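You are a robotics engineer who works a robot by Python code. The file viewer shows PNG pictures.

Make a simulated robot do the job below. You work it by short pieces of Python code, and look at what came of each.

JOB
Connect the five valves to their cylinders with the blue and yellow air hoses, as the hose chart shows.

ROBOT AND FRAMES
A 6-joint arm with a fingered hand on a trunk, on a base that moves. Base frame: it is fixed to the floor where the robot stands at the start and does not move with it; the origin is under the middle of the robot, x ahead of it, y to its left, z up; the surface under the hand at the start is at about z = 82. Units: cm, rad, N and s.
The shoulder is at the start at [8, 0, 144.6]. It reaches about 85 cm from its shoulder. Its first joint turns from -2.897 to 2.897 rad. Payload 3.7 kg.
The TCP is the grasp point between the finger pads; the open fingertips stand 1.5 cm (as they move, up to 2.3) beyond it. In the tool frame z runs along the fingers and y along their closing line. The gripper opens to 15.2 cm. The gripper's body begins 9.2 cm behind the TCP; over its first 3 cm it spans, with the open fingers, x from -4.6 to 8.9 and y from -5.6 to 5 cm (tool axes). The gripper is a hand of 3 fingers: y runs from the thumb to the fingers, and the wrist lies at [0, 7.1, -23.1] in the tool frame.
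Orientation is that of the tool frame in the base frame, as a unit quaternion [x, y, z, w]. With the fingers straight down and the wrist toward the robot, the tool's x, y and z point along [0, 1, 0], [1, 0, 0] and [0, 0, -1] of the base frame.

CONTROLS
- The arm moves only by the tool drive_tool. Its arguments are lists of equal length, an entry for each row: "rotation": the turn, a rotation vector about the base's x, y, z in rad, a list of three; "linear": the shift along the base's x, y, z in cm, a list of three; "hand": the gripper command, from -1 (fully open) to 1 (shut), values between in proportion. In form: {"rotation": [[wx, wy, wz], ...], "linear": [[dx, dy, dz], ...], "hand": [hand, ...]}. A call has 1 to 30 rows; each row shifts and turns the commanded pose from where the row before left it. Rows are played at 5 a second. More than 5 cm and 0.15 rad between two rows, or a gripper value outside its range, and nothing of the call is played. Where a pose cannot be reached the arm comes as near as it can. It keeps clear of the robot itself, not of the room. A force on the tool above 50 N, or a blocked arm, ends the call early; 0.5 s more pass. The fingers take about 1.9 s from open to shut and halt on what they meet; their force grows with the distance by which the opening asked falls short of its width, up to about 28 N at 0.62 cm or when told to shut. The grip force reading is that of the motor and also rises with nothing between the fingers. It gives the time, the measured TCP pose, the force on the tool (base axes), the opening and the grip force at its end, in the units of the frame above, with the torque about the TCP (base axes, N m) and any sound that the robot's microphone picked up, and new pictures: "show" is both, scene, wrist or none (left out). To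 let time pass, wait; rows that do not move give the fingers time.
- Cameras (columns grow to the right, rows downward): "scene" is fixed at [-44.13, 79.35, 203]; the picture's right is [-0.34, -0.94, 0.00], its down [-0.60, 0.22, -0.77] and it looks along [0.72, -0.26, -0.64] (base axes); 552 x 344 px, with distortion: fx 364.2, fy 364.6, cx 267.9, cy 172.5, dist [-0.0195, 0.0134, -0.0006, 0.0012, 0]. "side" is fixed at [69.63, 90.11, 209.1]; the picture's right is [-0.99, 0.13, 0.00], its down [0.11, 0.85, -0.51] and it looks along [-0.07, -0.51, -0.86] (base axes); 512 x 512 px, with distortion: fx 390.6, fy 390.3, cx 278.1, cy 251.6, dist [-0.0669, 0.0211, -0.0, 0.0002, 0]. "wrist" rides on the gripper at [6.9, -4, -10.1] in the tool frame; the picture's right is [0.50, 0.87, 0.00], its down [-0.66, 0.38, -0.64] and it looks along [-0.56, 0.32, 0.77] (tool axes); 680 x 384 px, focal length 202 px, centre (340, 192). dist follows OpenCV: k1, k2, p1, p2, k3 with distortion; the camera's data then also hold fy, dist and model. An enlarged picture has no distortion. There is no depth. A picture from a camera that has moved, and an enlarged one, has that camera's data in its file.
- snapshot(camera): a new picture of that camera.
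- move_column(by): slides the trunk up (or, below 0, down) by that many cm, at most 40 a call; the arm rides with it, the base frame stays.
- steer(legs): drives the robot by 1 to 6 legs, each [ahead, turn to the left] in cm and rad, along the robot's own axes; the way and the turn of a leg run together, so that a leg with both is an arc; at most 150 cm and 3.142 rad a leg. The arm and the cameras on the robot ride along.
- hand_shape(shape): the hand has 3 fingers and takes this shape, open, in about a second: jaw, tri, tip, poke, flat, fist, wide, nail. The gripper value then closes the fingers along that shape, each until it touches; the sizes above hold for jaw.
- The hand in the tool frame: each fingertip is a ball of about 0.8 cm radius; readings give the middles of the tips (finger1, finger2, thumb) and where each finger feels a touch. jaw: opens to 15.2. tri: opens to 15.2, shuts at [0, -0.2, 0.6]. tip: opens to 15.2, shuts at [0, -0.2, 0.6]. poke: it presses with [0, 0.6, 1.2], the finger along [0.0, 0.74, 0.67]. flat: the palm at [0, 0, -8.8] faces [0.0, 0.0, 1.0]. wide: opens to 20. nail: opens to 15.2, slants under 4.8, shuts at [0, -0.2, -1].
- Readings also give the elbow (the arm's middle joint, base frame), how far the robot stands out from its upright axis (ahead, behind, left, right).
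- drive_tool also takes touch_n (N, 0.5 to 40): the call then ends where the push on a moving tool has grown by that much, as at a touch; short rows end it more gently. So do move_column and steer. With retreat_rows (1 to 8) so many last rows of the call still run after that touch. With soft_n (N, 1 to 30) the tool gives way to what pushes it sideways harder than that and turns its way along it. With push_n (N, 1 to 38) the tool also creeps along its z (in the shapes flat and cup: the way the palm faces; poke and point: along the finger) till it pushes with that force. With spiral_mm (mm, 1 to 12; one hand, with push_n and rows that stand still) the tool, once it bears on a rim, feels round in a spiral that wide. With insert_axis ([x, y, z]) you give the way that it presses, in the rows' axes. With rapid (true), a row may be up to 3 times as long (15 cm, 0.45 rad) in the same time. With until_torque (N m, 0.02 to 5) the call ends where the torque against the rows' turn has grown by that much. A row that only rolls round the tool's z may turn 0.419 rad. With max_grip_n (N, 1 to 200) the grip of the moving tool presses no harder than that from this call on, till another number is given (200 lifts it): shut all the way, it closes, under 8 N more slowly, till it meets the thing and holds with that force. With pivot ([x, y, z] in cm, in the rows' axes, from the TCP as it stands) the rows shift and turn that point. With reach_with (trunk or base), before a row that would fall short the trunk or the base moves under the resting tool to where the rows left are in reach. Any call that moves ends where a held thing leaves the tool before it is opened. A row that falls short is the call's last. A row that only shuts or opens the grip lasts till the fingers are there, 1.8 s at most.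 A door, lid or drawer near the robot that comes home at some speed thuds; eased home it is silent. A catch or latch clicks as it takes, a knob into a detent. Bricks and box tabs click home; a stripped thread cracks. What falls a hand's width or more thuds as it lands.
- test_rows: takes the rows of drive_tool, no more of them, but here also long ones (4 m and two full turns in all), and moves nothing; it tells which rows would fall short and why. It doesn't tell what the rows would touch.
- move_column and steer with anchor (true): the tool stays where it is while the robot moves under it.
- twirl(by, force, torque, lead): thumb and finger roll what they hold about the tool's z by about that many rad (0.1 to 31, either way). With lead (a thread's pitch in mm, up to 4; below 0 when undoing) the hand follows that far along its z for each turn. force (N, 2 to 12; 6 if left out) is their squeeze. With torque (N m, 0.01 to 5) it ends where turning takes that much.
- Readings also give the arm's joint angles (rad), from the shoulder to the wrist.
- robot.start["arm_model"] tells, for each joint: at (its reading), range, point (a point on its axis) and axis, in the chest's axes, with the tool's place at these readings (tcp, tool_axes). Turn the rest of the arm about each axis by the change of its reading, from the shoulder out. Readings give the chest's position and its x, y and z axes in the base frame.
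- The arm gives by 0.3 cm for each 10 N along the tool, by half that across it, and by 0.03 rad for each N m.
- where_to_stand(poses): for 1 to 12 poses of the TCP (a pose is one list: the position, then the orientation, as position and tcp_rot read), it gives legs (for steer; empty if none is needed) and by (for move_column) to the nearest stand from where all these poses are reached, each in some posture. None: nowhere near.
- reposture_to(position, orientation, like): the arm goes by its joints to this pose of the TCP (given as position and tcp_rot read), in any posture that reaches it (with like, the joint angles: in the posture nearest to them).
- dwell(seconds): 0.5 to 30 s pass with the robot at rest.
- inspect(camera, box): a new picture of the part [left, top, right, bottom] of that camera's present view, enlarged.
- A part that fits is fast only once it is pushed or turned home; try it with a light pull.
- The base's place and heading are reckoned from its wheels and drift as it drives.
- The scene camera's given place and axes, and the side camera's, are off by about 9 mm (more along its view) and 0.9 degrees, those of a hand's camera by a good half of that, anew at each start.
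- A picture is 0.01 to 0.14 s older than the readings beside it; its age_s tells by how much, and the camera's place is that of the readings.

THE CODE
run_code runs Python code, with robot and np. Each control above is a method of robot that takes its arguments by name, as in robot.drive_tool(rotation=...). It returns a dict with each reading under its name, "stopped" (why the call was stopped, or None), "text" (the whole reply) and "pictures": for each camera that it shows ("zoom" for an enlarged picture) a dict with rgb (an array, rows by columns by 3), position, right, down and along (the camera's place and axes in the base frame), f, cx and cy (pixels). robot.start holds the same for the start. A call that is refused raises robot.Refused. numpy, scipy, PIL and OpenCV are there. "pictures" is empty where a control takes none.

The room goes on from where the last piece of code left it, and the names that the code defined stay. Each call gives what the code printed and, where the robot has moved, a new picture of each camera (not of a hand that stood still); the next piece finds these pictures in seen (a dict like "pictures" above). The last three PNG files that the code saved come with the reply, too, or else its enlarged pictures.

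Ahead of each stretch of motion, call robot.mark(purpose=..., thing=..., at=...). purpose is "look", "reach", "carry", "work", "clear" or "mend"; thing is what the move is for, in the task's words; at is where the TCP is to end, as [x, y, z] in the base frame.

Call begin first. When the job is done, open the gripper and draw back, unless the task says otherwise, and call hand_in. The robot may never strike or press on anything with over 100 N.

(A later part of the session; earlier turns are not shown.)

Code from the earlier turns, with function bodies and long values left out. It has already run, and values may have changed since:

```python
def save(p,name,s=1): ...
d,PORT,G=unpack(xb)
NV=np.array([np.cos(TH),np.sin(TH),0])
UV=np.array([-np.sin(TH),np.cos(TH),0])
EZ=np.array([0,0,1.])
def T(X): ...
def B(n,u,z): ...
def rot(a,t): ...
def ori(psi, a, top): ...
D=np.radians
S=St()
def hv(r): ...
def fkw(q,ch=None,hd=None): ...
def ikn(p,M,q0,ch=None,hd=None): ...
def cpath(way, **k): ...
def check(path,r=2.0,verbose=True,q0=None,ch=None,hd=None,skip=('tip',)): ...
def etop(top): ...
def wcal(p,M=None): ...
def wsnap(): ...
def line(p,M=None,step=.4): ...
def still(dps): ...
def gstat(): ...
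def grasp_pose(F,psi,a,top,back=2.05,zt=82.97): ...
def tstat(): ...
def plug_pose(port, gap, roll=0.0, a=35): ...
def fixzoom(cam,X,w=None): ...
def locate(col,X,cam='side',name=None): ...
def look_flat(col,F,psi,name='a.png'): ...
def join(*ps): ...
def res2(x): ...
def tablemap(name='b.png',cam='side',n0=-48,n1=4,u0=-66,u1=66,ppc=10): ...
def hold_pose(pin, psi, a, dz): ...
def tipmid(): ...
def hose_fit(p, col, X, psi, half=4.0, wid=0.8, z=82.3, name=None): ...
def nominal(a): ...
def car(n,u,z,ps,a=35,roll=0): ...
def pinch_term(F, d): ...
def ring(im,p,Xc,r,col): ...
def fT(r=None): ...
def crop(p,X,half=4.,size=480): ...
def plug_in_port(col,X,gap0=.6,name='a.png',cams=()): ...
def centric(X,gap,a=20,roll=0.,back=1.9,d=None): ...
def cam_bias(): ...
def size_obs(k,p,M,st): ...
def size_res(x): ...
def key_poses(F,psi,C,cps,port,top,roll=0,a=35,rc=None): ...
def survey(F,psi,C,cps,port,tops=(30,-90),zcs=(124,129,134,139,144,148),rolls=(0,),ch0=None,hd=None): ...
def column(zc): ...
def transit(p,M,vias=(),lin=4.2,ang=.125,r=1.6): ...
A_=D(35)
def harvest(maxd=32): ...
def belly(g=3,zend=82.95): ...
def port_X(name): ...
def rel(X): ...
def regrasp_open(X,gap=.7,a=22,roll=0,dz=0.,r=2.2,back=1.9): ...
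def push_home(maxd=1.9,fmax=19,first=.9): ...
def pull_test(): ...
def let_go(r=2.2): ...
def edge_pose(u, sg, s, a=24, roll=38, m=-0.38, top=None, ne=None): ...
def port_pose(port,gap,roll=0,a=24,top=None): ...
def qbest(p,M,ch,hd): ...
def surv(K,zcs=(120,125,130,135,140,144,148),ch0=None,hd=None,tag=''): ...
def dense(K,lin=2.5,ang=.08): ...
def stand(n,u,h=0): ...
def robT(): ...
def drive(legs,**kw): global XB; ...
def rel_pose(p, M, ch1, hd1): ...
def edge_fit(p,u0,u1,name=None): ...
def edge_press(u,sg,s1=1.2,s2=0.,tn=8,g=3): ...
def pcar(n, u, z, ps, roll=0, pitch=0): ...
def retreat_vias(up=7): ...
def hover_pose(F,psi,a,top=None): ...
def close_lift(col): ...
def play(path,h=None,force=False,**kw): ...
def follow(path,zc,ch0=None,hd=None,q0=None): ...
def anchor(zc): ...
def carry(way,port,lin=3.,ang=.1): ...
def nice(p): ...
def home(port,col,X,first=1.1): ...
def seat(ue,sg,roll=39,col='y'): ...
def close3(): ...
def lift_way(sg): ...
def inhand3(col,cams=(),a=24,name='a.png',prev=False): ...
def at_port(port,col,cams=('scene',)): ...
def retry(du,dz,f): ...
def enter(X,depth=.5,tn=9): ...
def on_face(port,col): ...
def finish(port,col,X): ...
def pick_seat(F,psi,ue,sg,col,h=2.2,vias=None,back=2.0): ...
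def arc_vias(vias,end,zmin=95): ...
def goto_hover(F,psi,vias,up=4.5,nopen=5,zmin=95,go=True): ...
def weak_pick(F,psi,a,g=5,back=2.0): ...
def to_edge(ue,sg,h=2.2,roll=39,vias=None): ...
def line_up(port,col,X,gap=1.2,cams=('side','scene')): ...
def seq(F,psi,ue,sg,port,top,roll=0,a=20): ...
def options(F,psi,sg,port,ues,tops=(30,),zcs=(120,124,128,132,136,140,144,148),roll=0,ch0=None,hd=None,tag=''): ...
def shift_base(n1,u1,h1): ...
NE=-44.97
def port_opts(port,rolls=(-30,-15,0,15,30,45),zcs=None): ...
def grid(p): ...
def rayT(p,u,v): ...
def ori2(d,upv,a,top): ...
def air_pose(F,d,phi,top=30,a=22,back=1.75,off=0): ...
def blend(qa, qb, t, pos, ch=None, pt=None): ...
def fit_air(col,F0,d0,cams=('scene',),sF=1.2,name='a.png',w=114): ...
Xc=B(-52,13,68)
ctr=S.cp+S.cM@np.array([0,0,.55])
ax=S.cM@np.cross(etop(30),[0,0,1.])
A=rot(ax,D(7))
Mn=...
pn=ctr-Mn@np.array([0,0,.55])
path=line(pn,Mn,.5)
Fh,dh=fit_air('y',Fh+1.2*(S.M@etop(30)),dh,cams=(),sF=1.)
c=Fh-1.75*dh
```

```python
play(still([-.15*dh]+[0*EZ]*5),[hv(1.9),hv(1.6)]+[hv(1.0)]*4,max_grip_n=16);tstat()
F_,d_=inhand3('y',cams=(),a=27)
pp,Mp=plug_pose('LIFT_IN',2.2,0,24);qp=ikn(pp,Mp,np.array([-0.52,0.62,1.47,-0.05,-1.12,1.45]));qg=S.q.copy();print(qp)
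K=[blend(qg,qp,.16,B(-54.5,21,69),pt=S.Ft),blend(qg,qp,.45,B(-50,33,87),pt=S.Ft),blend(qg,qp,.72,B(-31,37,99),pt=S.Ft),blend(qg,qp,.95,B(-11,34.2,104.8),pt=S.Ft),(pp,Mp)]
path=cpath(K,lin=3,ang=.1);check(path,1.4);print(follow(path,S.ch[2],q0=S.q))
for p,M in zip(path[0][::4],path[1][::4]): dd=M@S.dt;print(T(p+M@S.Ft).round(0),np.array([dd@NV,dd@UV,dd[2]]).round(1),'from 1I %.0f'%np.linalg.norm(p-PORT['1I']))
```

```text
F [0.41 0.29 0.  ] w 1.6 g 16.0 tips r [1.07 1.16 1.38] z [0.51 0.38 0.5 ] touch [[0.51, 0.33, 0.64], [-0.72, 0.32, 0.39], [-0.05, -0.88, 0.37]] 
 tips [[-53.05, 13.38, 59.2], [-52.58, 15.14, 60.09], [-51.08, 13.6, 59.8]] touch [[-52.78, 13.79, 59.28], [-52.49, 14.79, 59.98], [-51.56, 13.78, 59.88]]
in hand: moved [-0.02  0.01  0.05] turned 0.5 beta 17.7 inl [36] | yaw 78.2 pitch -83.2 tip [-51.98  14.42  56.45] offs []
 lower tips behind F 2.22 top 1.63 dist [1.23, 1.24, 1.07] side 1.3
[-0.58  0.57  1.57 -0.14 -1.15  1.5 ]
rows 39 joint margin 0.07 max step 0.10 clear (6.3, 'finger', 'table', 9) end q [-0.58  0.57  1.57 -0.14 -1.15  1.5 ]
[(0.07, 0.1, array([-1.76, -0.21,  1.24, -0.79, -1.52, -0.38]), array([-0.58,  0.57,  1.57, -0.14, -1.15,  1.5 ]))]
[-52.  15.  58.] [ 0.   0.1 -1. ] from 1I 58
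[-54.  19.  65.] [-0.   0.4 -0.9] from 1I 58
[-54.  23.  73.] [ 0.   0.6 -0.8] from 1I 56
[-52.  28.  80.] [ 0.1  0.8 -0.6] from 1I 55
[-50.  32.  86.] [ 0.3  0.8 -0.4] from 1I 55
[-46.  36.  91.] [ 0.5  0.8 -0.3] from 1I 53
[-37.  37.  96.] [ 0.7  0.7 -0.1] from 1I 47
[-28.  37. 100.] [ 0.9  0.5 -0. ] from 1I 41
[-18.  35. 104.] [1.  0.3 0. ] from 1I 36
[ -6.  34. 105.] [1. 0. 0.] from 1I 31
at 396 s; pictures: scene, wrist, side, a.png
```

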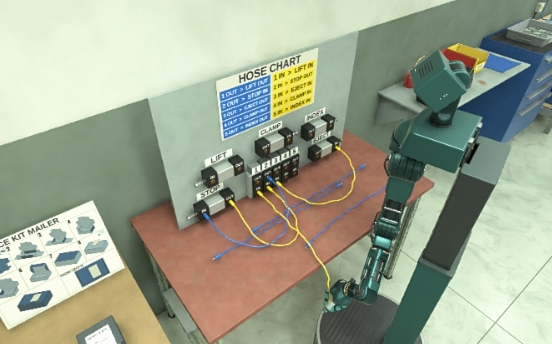

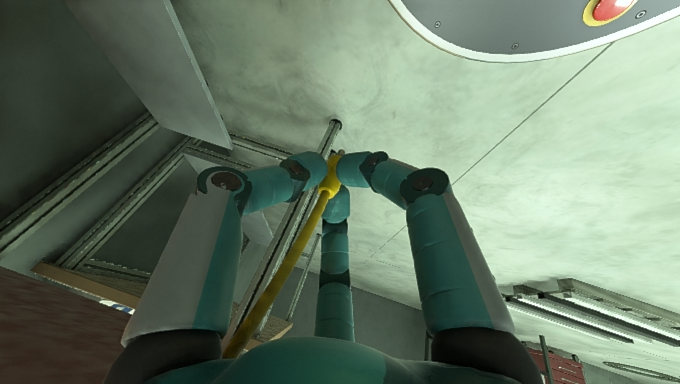

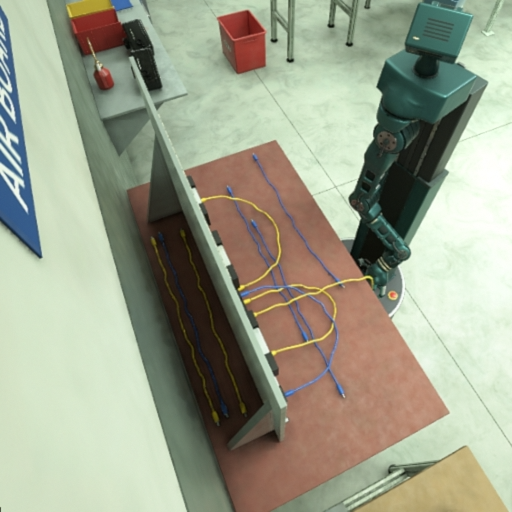

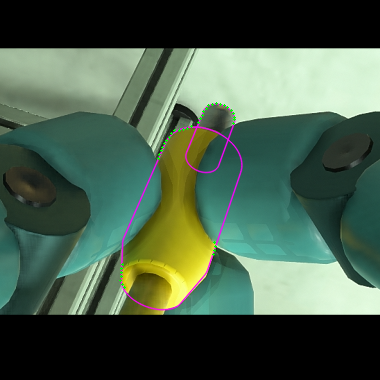

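```python
carry(K,'LIFT_IN')
X=at_port('LIFT_IN','y',cams=('side',))
```

```text
rows 39 joint margin 0.07 max step 0.10 clear (6.3, 'finger', 'table', 9) end q [-0.58  0.57  1.57 -0.14 -1.15  1.5 ]
body/joint margin (0.07, 0.1)
T [ -6.13  33.29 105.  ] err [-0.2  -0.16 -0.19] 0.008 F [ 0.96 -0.62 -0.2 ] q [-0.58  0.57  1.58 -0.14 -1.16  1.51] zc 131.08 tips r [1.07 1.16 1.34] z [0.51 0.38 0.44] grip 15.6 
F [ 0.96 -0.62 -0.2 ] w 1.67 g 15.6 tips r [1.07 1.16 1.34] z [0.51 0.38 0.44] touch [[0.48, 0.35, 0.64], [-0.7, 0.29, 0.4], [-0.03, -0.75, 0.5]] 
ports [('LIFT_IN', [-0.1, 0.06, -0.01])]
LIFT_IN seen [ -0.08  33.64 104.82] model [ -0.    33.61 104.82] e 0.46 n 184
in hand: moved [-0.22 -0.06 -0.29] turned 2.4 beta 15.4 inl [36, 58] | yaw -0.5 pitch -2.6 tip [ -2.78  33.43 104.45] offs [array([ 0.12,  0.06, -0.  ])]
 lower tips behind F 1.89 top 1.34 dist [1.3, 1.2, 1.04] side 0.8
rel [2.74 0.19 0.35]
at 405 s; pictures: scene, wrist, side, a.png, b.png
```

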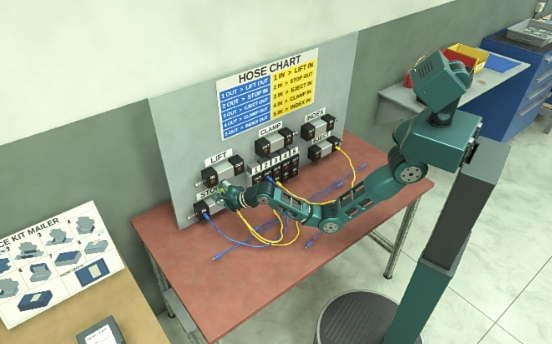

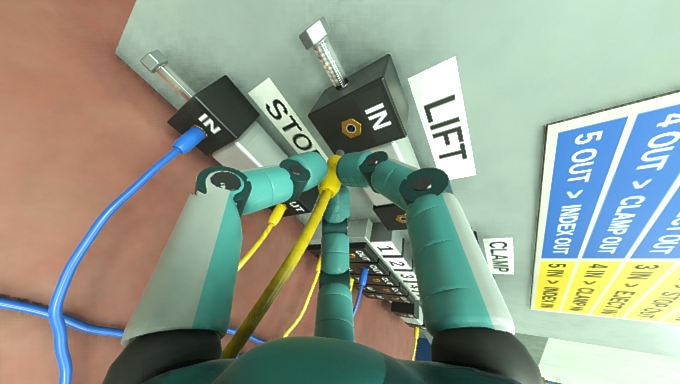

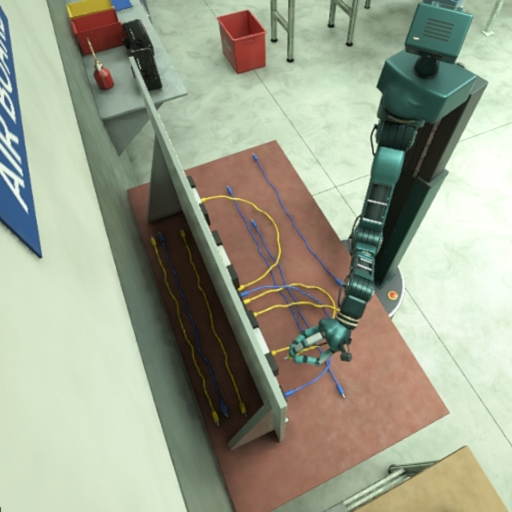

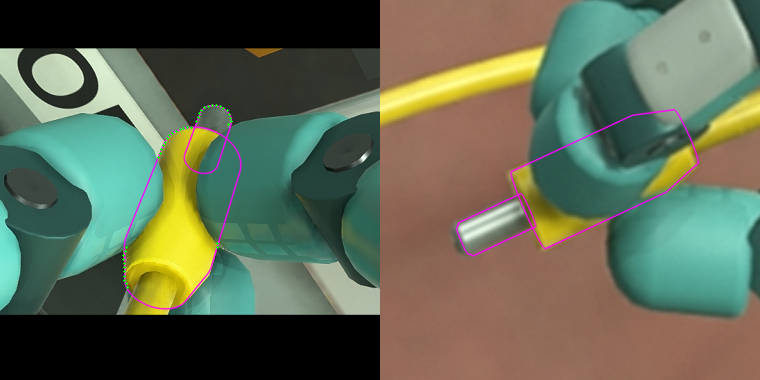

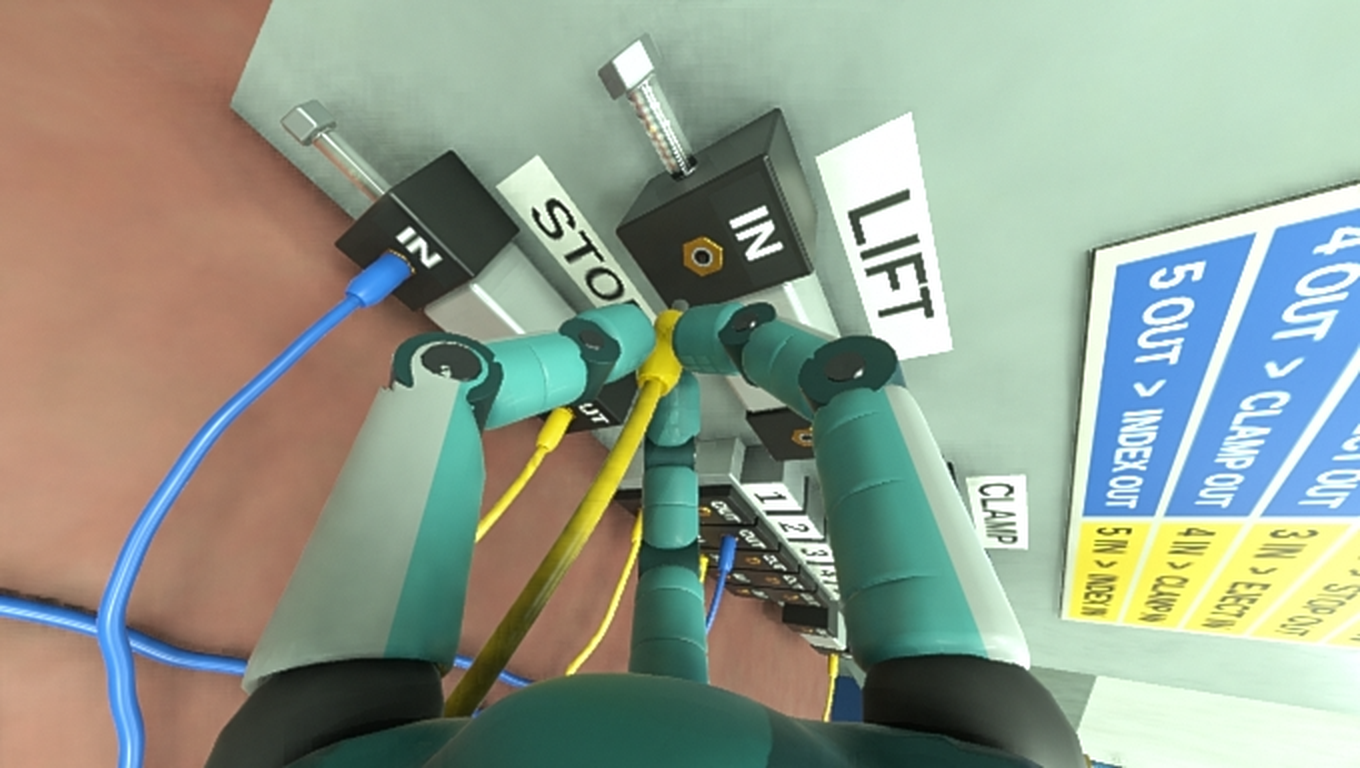

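```python
X=line_up('LIFT_IN','y',X,cams=('side',))
if np.abs(rel(X)[1:]).max()<.3: print(finish('LIFT_IN','y',X))
```

```text
LIFT_IN seen [  0.03  33.55 104.77] model [ -0.    33.61 104.82] e 0.94 n 188
in hand: moved [-0.06  0.01  0.05] turned 1.3 beta 14.2 inl [36, 53] | yaw -0.7 pitch -0.6 tip [ -1.26  33.49 104.84] offs [array([ 0.01,  0.01, -0.01])]
 lower tips behind F 1.91 top 1.39 dist [1.32, 1.18, 1.05] side 0.1
rel [ 1.28  0.07 -0.07]
entered 0.13, stopped False F [-3.44 -0.89 -0.2 ] w 1.68 g 15.5 tips r [1.07 1.16 1.34] z [0.51 0.38 0.44] touch [[0.47, 0.34, 0.48], [-0.71, 0.26, 0.44], [0.04, -0.87, 0.43]] 
 push 1.06 moved 0.30 [-13.3  -1.5   1.1] None
HEARD snap
 push 1.36 moved 0.64 [-12.2  -2.4   0.3] snap
F [-12.21  -2.38   0.3 ] w 1.77 g 23.9 tips r [1.07 1.27 1.3 ] z [0.41 0.32 0.35] touch [[0.48, 0.26, 0.51], [-0.81, 0.26, 0.31], [0.02, -0.73, 0.34]] 
pull [4.  2.1 2. ] moved -0.21
F [-0.06 -0.19 -0.7 ] w 2.64 g 0.1 tips r [2.15 2.19 2.14] z [0.63 0.53 0.63] touch None 
gap 0.12 yaw 0.2 pitch 2.1 inl [83]
8 seated
True
at 415 s; pictures: scene, wrist, side, a.png, c.png
```

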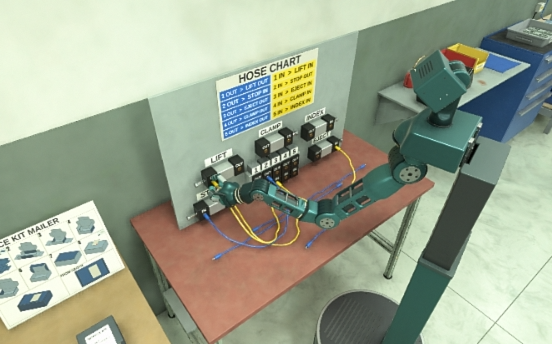

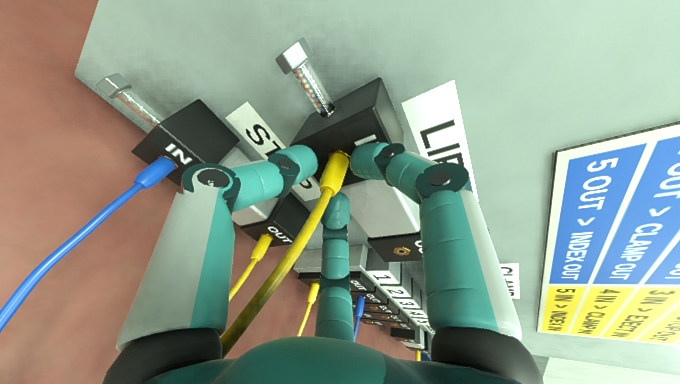

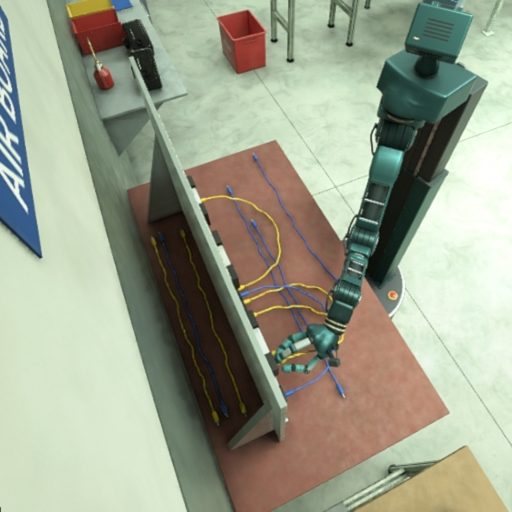

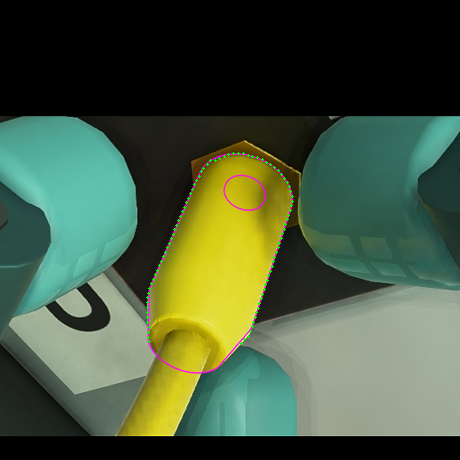

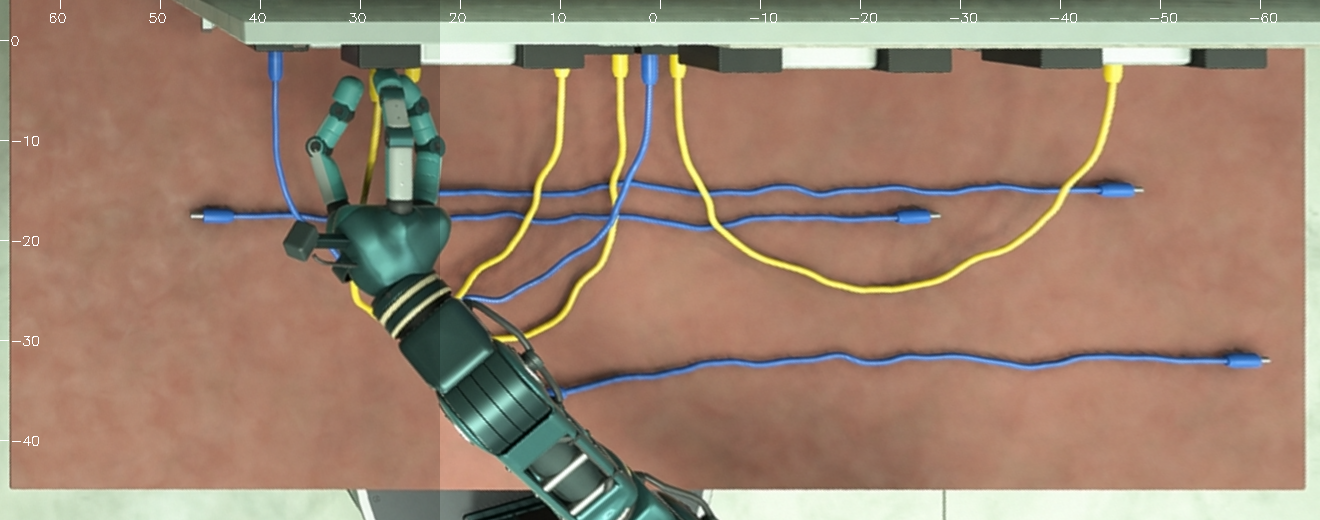

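```python
S.thing='blue hose plug'
F,psi,im=locate('b',B(-32,-58.3,82.66),name='c.png')
def seq(F,psi,ue,sg,port,top,roll=0,a=20):
    pg,Mg=grasp_pose(F,psi,D(35),top);pe,Me=edge_pose(ue,sg,0,top=top);pp,Mp=port_pose(port,3,roll,a=a,top=top);p1,_=edge_pose(ue,sg,1.9,top=top)
    far=abs(T(pp)[1]-ue)>40;M1=ori(sg*D(45 if far else 80),D(a),top);mid=(pe*.7+pp*.3);mid[2]=max(88,mid[2])
    if far: mid=mid+6*NV
    return [(pg+3*EZ,Mg),(pg,Mg),(pg+1.5*EZ,Mg),(p1,Me),(pe,Me),(p1+1.5*EZ,Me),(mid,M1),(pp,Mp),port_pose(port,-1.3,roll,a=a,top=top)]
options(F,psi,-1,'1O',(-45,-55))
options(B(-36,13,82.66),D(103),1,'1O',(22,30))
options(B(-36,20,82.66),D(95),1,'LIFT_OUT',(30,36))
```

```text
side F [-31.82 -59.19] yaw -88.2 e 0.44
 1O top 30 ue -45  124:0.07(-1.3) 144:0.08(-0.6)
 1O top 30 ue -55  120:0.04(-1.4) 124:0.15(-1.3) 128:0.19(-1.1) 132:0.13(-1.0) 136:0.12(-0.9) 140:0.16(-0.7)
 1O top 30 ue 22 
 1O top 30 ue 30  148:0.05(-0.4)
 LIFT_OUT top 30 ue 30  144:0.05(-0.9) 148:0.19(-0.7)
 LIFT_OUT top 30 ue 36  144:0.05(-0.9) 148:0.19(-0.7)
at 415 s; pictures: c.png
```

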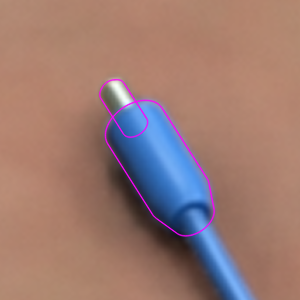

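```python
rv=[(S.cp-3*NV+2.5*EZ,S.cM),(S.cp-8*NV+7*EZ-3*UV,S.cM)]
goto_hover(F,psi,rv,zmin=102,go=False)
```

```text
rows 32 joint margin 0.59 max step 0.17 clear (-2.8, 'finger', 'CLAMP', 13) end q [ 1.33  0.27  1.57  0.32 -1.12  1.2 ]
  low 86.7 n max 2.6
[[-3.0, 34.0, 106.0], [-8.0, 32.0, 111.0], [-8.0, 27.0, 110.0], [-4.0, 20.0, 109.0], [-0.0, 12.0, 107.0], [2.0, 5.0, 106.0], [3.0, -3.0, 105.0], [2.0, -12.0, 103.0], [1.0, -19.0, 102.0], [-2.0, -27.0, 101.0], [-5.0, -34.0, 99.0], [-10.0, -41.0, 98.0], [-15.0, -47.0, 97.0], [-22.0, -52.0, 96.0], [-29.0, -56.0, 94.0], [-31.0, -56.0, 88.0]] [(0.59, 0.17, array([-0.52,  0.61,  1.46, -0.09, -1.02,  1.42]), array([ 1.33,  0.27,  1.57,  0.32, -1.12,  1.2 ]))]
at 415 s; pictures: none, as the robot has not moved
```

```python
def arc_vias(vias,end,zmin=95,nmax=-17):
    q=S.q
    for w in vias: q=ikn(w[0],w[1],q)
    q2=ikn(end[0],end[1],q);p,M,_=fkw((q+q2)/2);p=p.copy()
    p[2]=max(p[2],zmin);p=p-max(0,T(p)[0]-nmax)*NV
    return list(vias)+[(p,M),end]
goto_hover(F,psi,rv,zmin=103,go=False)
goto_hover(F,psi,rv,zmin=103)
F,psi=look_flat('b',F,psi);e=edge_fit(wcal(S.wp),-64,-45);tablemap('c.png')
```

```text
rows 29 joint margin 0.06 max step 0.18 clear (3.7, 'finger', 'table', 28) end q [ 1.33  0.27  1.57  0.32 -1.12  1.2 ]
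  low 86.7 n max -3.2
[[-3.0, 34.0, 106.0], [-8.0, 32.0, 111.0], [-10.0, 26.0, 112.0], [-10.0, 18.0, 110.0], [-9.0, 10.0, 108.0], [-10.0, 2.0, 106.0], [-12.0, -6.0, 105.0], [-15.0, -14.0, 103.0], [-18.0, -22.0, 103.0], [-19.0, -30.0, 102.0], [-21.0, -38.0, 101.0], [-24.0, -45.0, 99.0], [-28.0, -52.0, 96.0], [-31.0, -57.0, 91.0], [-31.0, -56.0, 87.0]] [(0.06, 0.18, array([-0.52,  0.61,  1.46, -0.09, -1.02,  1.42]), array([ 1.33,  0.27,  1.57,  0.32, -1.12,  1.2 ]))]
rows 29 joint margin 0.06 max step 0.18 clear (3.7, 'finger', 'table', 28) end q [ 1.33  0.27  1.57  0.32 -1.12  1.2 ]
  low 86.7 n max -3.2
T [-31.3  -56.34  86.71] err [-0.23  0.08  0.05] 0.002 F [-0.25 -0.45  0.4 ] q [ 1.33  0.26  1.59  0.33 -1.13  1.2 ] zc 131.04 tips r [1.68 1.58 1.63] z [0.67 0.51 0.61] grip 0.1 
flat [-31.41 -59.25] yaw -89.1 shift [ 0.41 -0.05] inl 45 e 0.59
edge n -44.47 at u -58.7 slope -0.012 pts 68 -63.9 -53.7
at 422 s; pictures: scene, wrist, side, a.png, c.png
```

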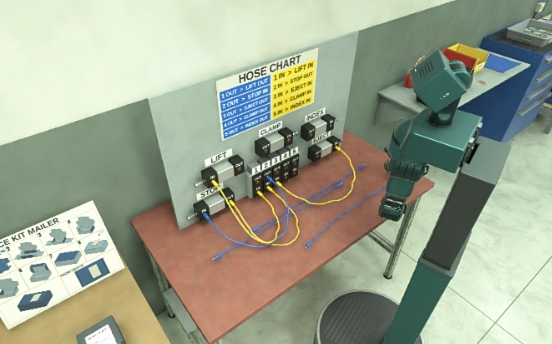

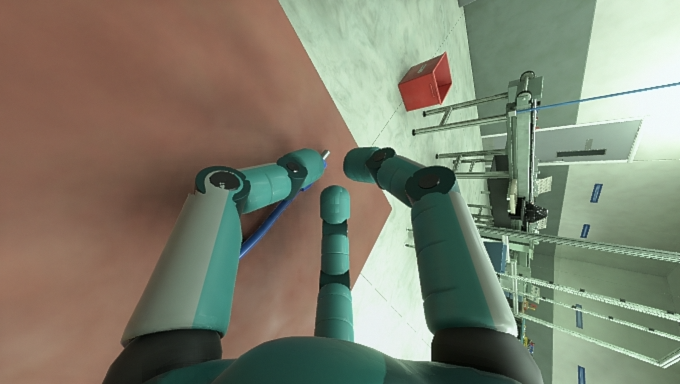

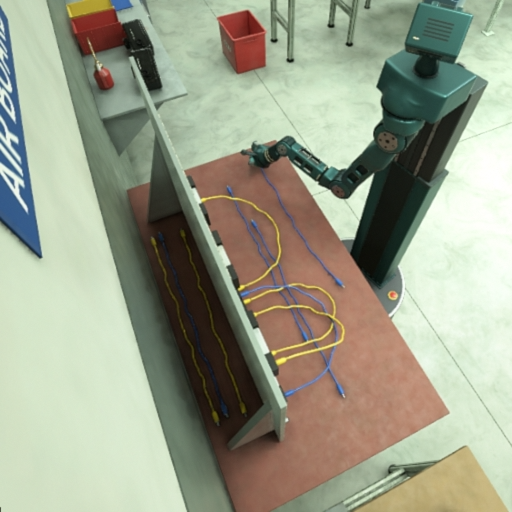

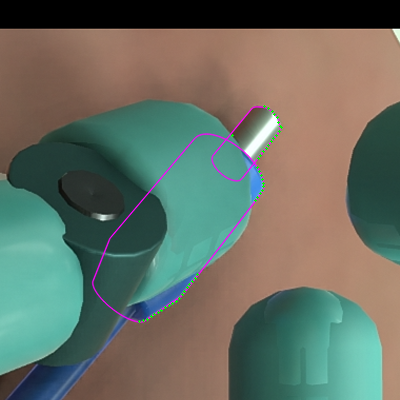

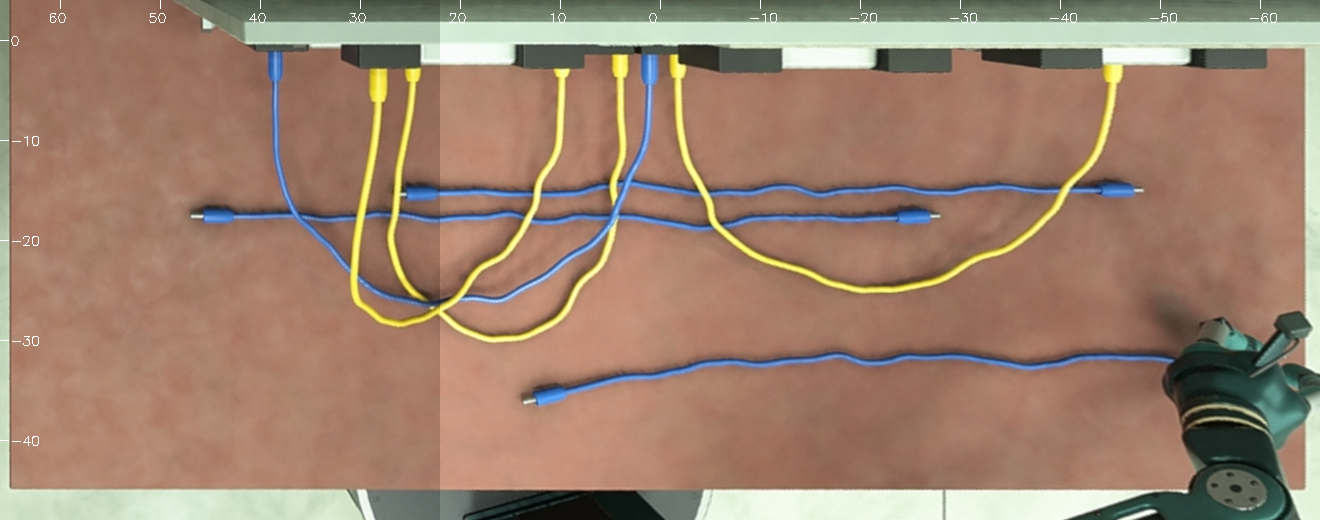

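```python
def pick_seat(F,psi,ue,sg,col,h=2.2,vias=None,back=2.0):
    global NE
    ok=weak_pick(F,psi,A_,back=back) and to_edge(ue,sg,h=h,vias=vias)
    if ok and sg<0:
        S.wp=wsnap();b=wcal(S.wp);e=edge_fit(b,max(-64,ue-16),ue-3);cn=T(b['position'])
        if e:
            k=min(1,3.2/(cn[2]-78.8)) if cn[0]<e[0] else 0;ne=(e[0]+e[1]*(ue-e[2])-k*cn[0])/(1-k)-.08;print('NE',ne)
            if abs(ne-NE)<.6: NE=ne
    if ok: ok=seat(ue,sg)
    X_=B(-45,ue,82.5);save(crop(fixzoom('side',X_,60),X_,4,460),'b.png');return ok
NE=-44.8
ok=pick_seat(F,psi,-55,-1,'b',h=1.9);print(ok)
```

```text
pinch: tips z [82.95 83.02] F [-0.25 -0.13  0.7 ] w 1.37 g 3.6 tips r [0.93 1.55 1.47] z [0.41 0.53 0.59] touch [None, [-1.07, 0.25, 0.69], [-0.39, -1.06, 0.67]] 
rows 15 joint margin 0.89 max step 0.12 clear (1.0, 'finger', 'table', 8) end q [ 1.92 -0.01  1.46  1.5  -1.03  0.29]
F [0.82 0.26 0.4 ] w 1.37 g 2.9 tips r [1.   1.55 1.47] z [0.39 0.53 0.59] touch [None, [-1.09, 0.14, 0.65], [-0.47, -1.06, 0.76]] 
edge n -44.97 at u -61.2 slope -0.015 pts 36 -63.8 -58.2
NE -44.917865676191795
sunk, stopped False s 0.13 side -0.03
F [-2.28  0.73  2.7 ] w 1.79 g 0.2 tips r [1.38 1.66 1.71] z [0.51 0.56 0.58] touch [[0.64, 0.44, 0.8], None, None] 
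 tips [[-46.05, -55.61, 83.74], [-45.92, -54.76, 81.19], [-43.65, -54.78, 82.99]] touch [[-45.74, -55.64, 83.13]]
True
at 432 s; pictures: scene, wrist, side, c.png, b.png
```

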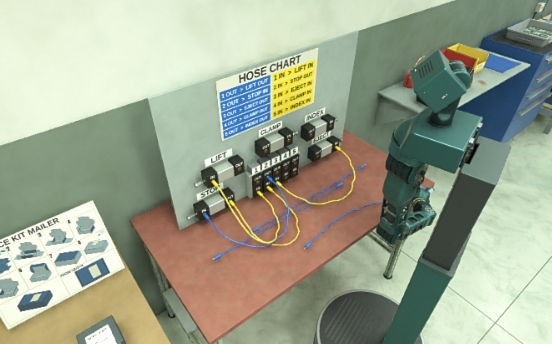

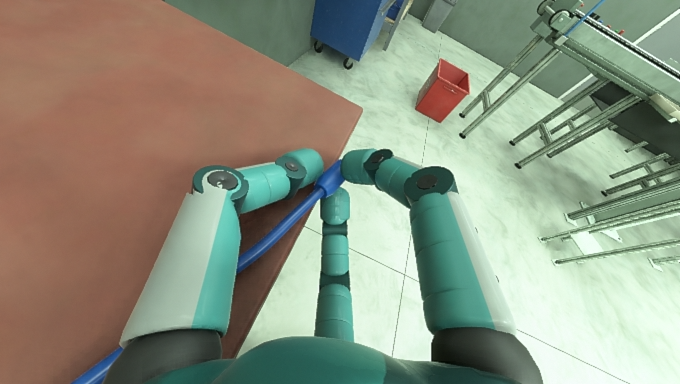

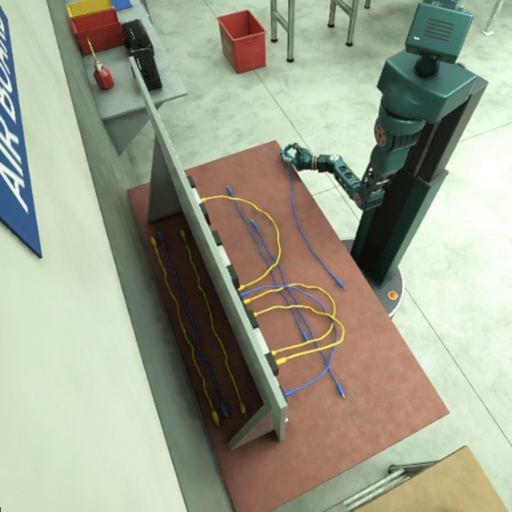

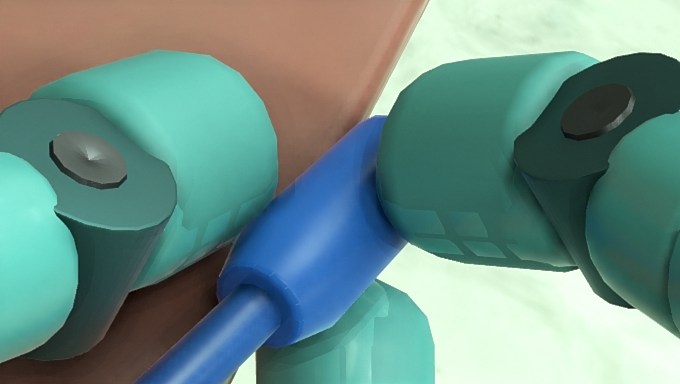

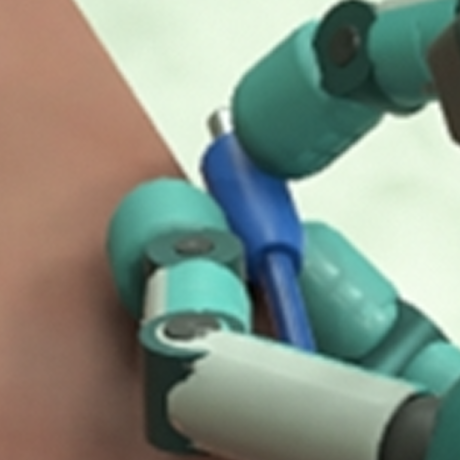

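```python
play(still([.05*S.up-.04*NV]*2+[0*EZ]*2),hv(1.0),max_grip_n=16);tstat()
F_,d_=inhand3('b',cams=('side',))
def half_dt(k=.5):
    e_=etop(S.top);ez=np.array([0,0,1.]);d0=np.cos(D(18))*ez+np.sin(D(18))*e_;c=S.Ft-1.9*S.dt;S.dt=S.dt*(1-k)+d0*k;S.dt/=np.linalg.norm(S.dt);S.Ft=c+1.9*S.dt
half_dt()
pp,Mp=plug_pose('1O',2.4,0,24)
way=[(S.cp+.7*S.up+.2*EZ-.15*NV,S.cM),lift_way(-1)[1],pcar(-33,-48,92,-62,15),pcar(-19,-24,98,-28,0),pcar(-14,-2,97.5,-8,0),pcar(-8,10.3,93.2,0),(pp,Mp)]
path=cpath(way,lin=3,ang=.1);check(path,1.4);print(follow(path,S.ch[2],q0=S.q))
```

```text
F [ 0.28  0.54 -0.1 ] w 1.13 g 11.1 tips r [1.42 1.24 1.3 ] z [0.55 0.66 0.53] touch [[0.71, 0.46, 0.73], [-0.58, 0.38, 0.54], [-0.05, -0.62, 0.45]] 
 tips [[-46.36, -55.63, 83.73], [-45.99, -54.9, 81.56], [-44.31, -54.78, 82.93]] touch [[-46.03, -55.56, 83.22], [-45.86, -54.92, 82.1], [-44.98, -54.83, 82.81]]
in hand: moved [ 0.03 -0.02 -0.07] turned 0.2 beta 19.9 inl [27, 22] | yaw -93.7 pitch -10.5 tip [-45.64 -57.78  82.27] offs [array([ 0.25, -0.  , -0.03])]
 lower tips behind F 1.66 top 1.08 dist [1.37, 1.33, 1.14] side -9.1
rows 33 joint margin 0.15 max step 0.11 clear (2.0, 'palm', 'table', 0) end q [-0.03  0.09  1.83  0.49 -1.04  0.82]
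[(0.15, 0.11, array([ 1.89, -0.  ,  1.4 ,  1.54, -0.99,  0.23]), array([-0.03,  0.09,  1.83,  0.49, -1.04,  0.82]))]
at 433 s; pictures: scene, wrist, side, a.png
```

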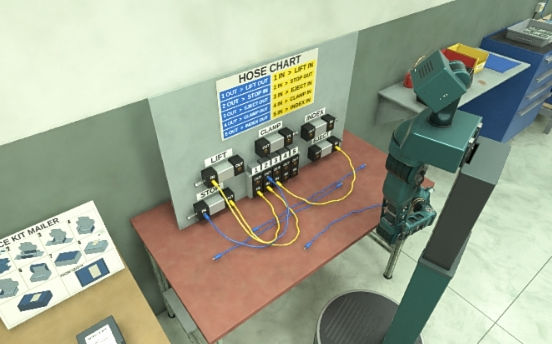

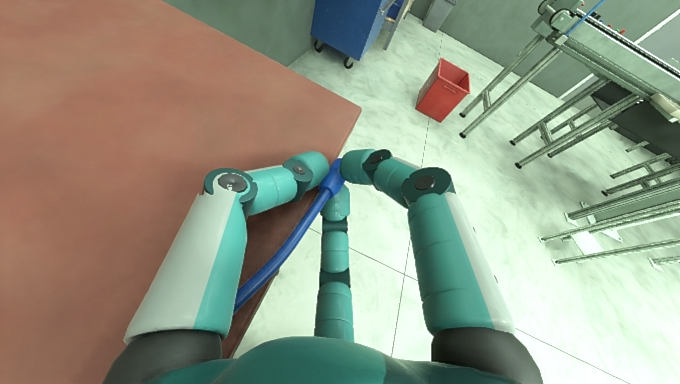

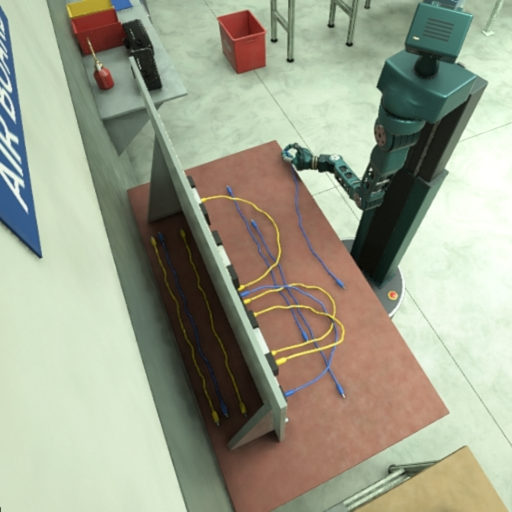

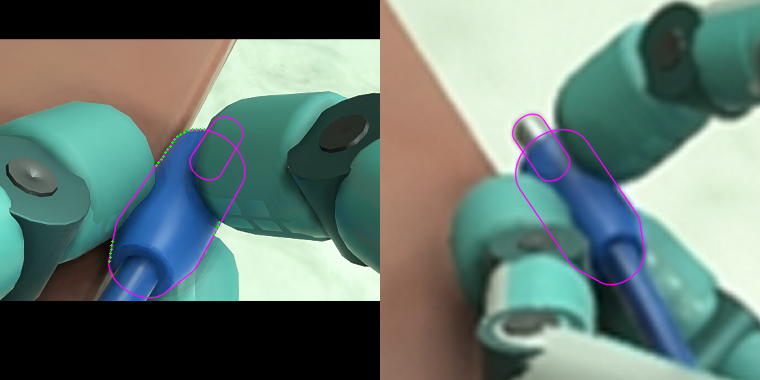

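```python
carry(way,'1O')
X=at_port('1O','b',cams=('side','scene'))
```

```text
rows 33 joint margin 0.15 max step 0.11 clear (2.0, 'palm', 'table', 0) end q [-0.03  0.09  1.83  0.49 -1.04  0.82]
body/joint margin (0.15, 0.11)
T [-5.5  10.92 92.3 ] err [ 0.22 -0.08 -0.17] 0.009 F [-0.31 -0.95  0.4 ] q [-0.03  0.09  1.82  0.48 -1.03  0.82] zc 131.03 tips r [1.33 1.23 1.26] z [0.43 0.49 0.44] grip 11.6 
F [-0.31 -0.95  0.4 ] w 1.19 g 11.6 tips r [1.33 1.23 1.26] z [0.43 0.49 0.44] touch [[0.61, 0.33, 0.7], [-0.54, 0.46, 0.46], [-0.01, -0.75, 0.39]] 
ports [('1O', [-0.02, 0.03, 0.04]), ('3O', [0.39, -0.49, -0.16])]
1O seen [-0.05 11.3  92.34] model [ 0.   11.24 92.29] e 0.79 n 189
in hand: moved [-0.22 -0.05 -0.1 ] turned 2.1 beta 16.9 inl [26, 46, 21] | yaw -1.4 pitch -1.7 tip [-2.39 11.   91.92] offs [array([ 0.05,  0.07, -0.  ]), array([-0.02,  0.02, -0.02])]
 lower tips behind F 1.60 top 1.11 dist [1.45, 1.26, 1.08] side -5.5
rel [2.37 0.3  0.42]
at 443 s; pictures: scene, wrist, side, a.png, b.png
```

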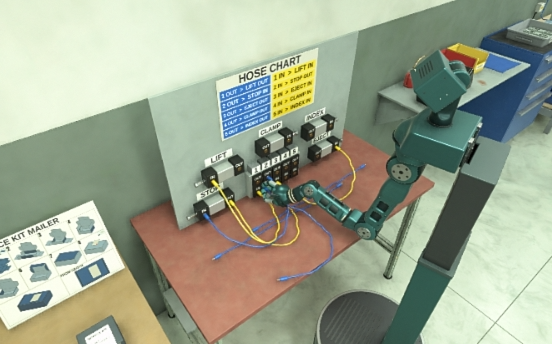

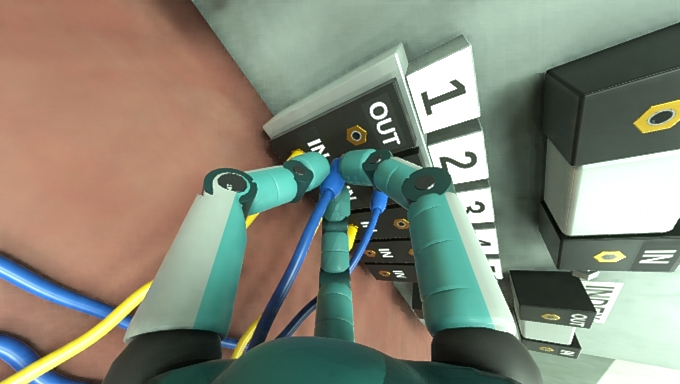

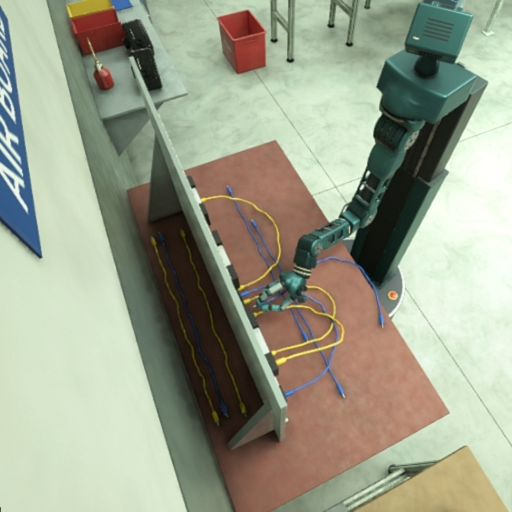

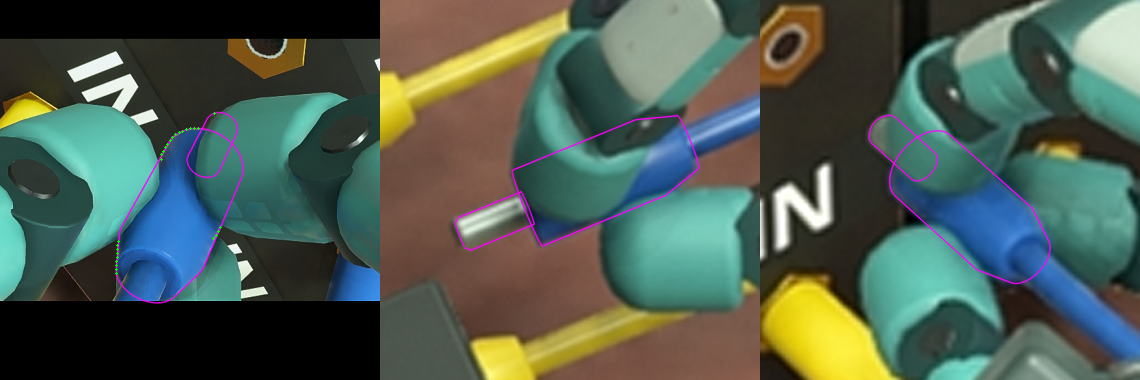

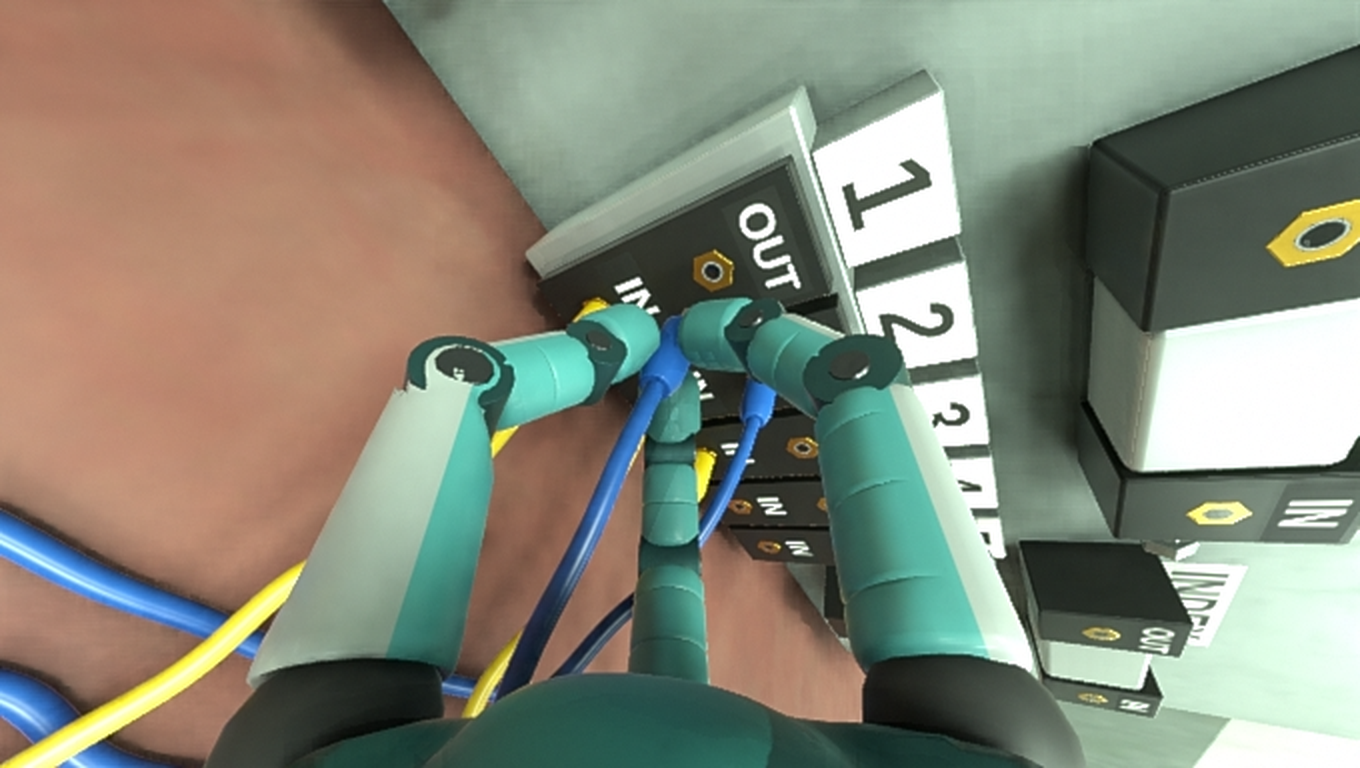

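```python
X=line_up('1O','b',X,gap=1.4)
if np.abs(rel(X)[1:]).max()<.3: print(finish('1O','b',X))
```

```text
1O seen [-0.14 11.24 92.44] model [ 0.   11.24 92.29] e 0.62 n 120
in hand: moved [ 0.08  0.26 -0.02] turned 0.3 beta 16.9 inl [26, 38, 22] | yaw 0.2 pitch -0.0 tip [-1.57 11.41 92.52] offs [array([ 0.01, -0.04,  0.04]), array([-0.01, -0.08,  0.02])]
 lower tips behind F 1.66 top 1.17 dist [1.25, 1.18, 1.32] side -5.7
rel [ 1.5  -0.2  -0.12]
entered -0.11, stopped True F [-4.5   1.35  0.6 ] w 1.17 g 16.1 tips r [1.23 1.23 1.26] z [0.48 0.49 0.44] touch [[0.58, 0.4, 0.66], [-0.58, 0.46, 0.46], [0.01, -0.75, 0.42]] 
1O seen [ 0.12 11.17 92.4 ] model [ 0.   11.24 92.29] e 0.83 n 98
in hand: moved [-0.03  0.03  0.11] turned 0.9 beta 16.7 inl [23] | yaw -1.0 pitch -0.6 tip [-0.07 11.1  92.34] offs []
 lower tips behind F 1.76 top 1.28 dist [1.19, 1.16, 1.32] side -6.4
offset on the face [-0.    0.16  0.17]
False
at 450 s; pictures: scene, wrist, side, a.png, b.png
```

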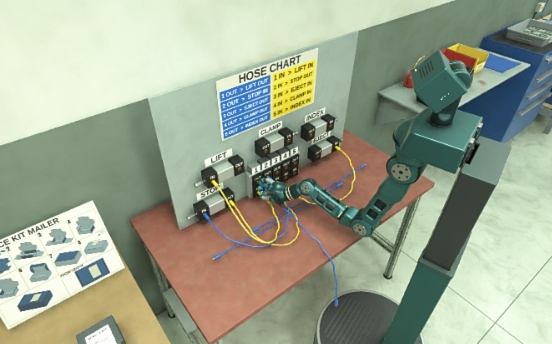

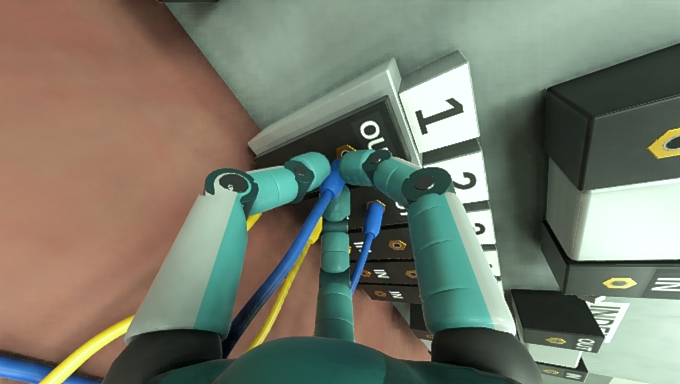

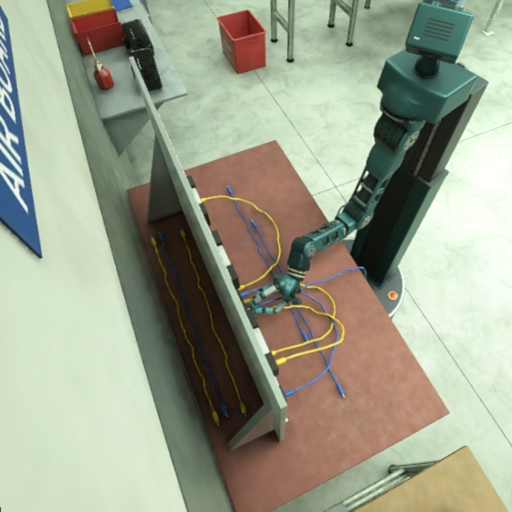

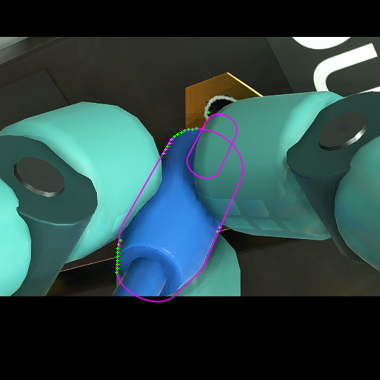

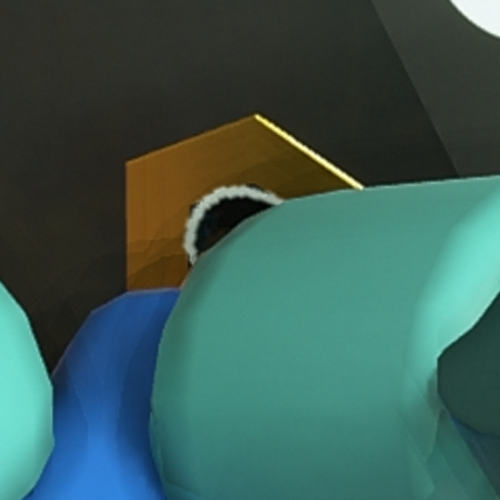

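```python
F_,d_=inhand3('b',cams=('side','scene'),prev=True);X=port_X('1O');print(rel(X))
ps=fixzoom('scene',X,50);save(crop(ps,X,1.8,500),'b.png')
tip=F_+d_*1.25;c=S.pc['position'];tp=c+(tip-c)*((X-c)@NV)/((tip-c)@NV);print(T(X)-T(tp))
```

```text
in hand: moved [ 0.16 -0.06 -0.22] turned 4.8 beta 18.7 inl [21, 26, 17] | yaw 2.7 pitch 2.4 tip [-0.27 11.29 92.56] offs [array([ 0.23,  0.04, -0.01]), array([-0.02, -0.1 ,  0.01])]
 lower tips behind F 1.60 top 1.01 dist [1.07, 1.21, 1.35] side -2.7
1O seen [ 0.17 11.15 92.37] model [ 0.   11.24 92.29] e 0.63 n 98
[ 0.36 -0.1  -0.15]
[-0.    0.06  0.05]
at 451 s; pictures: a.png, b.png
```

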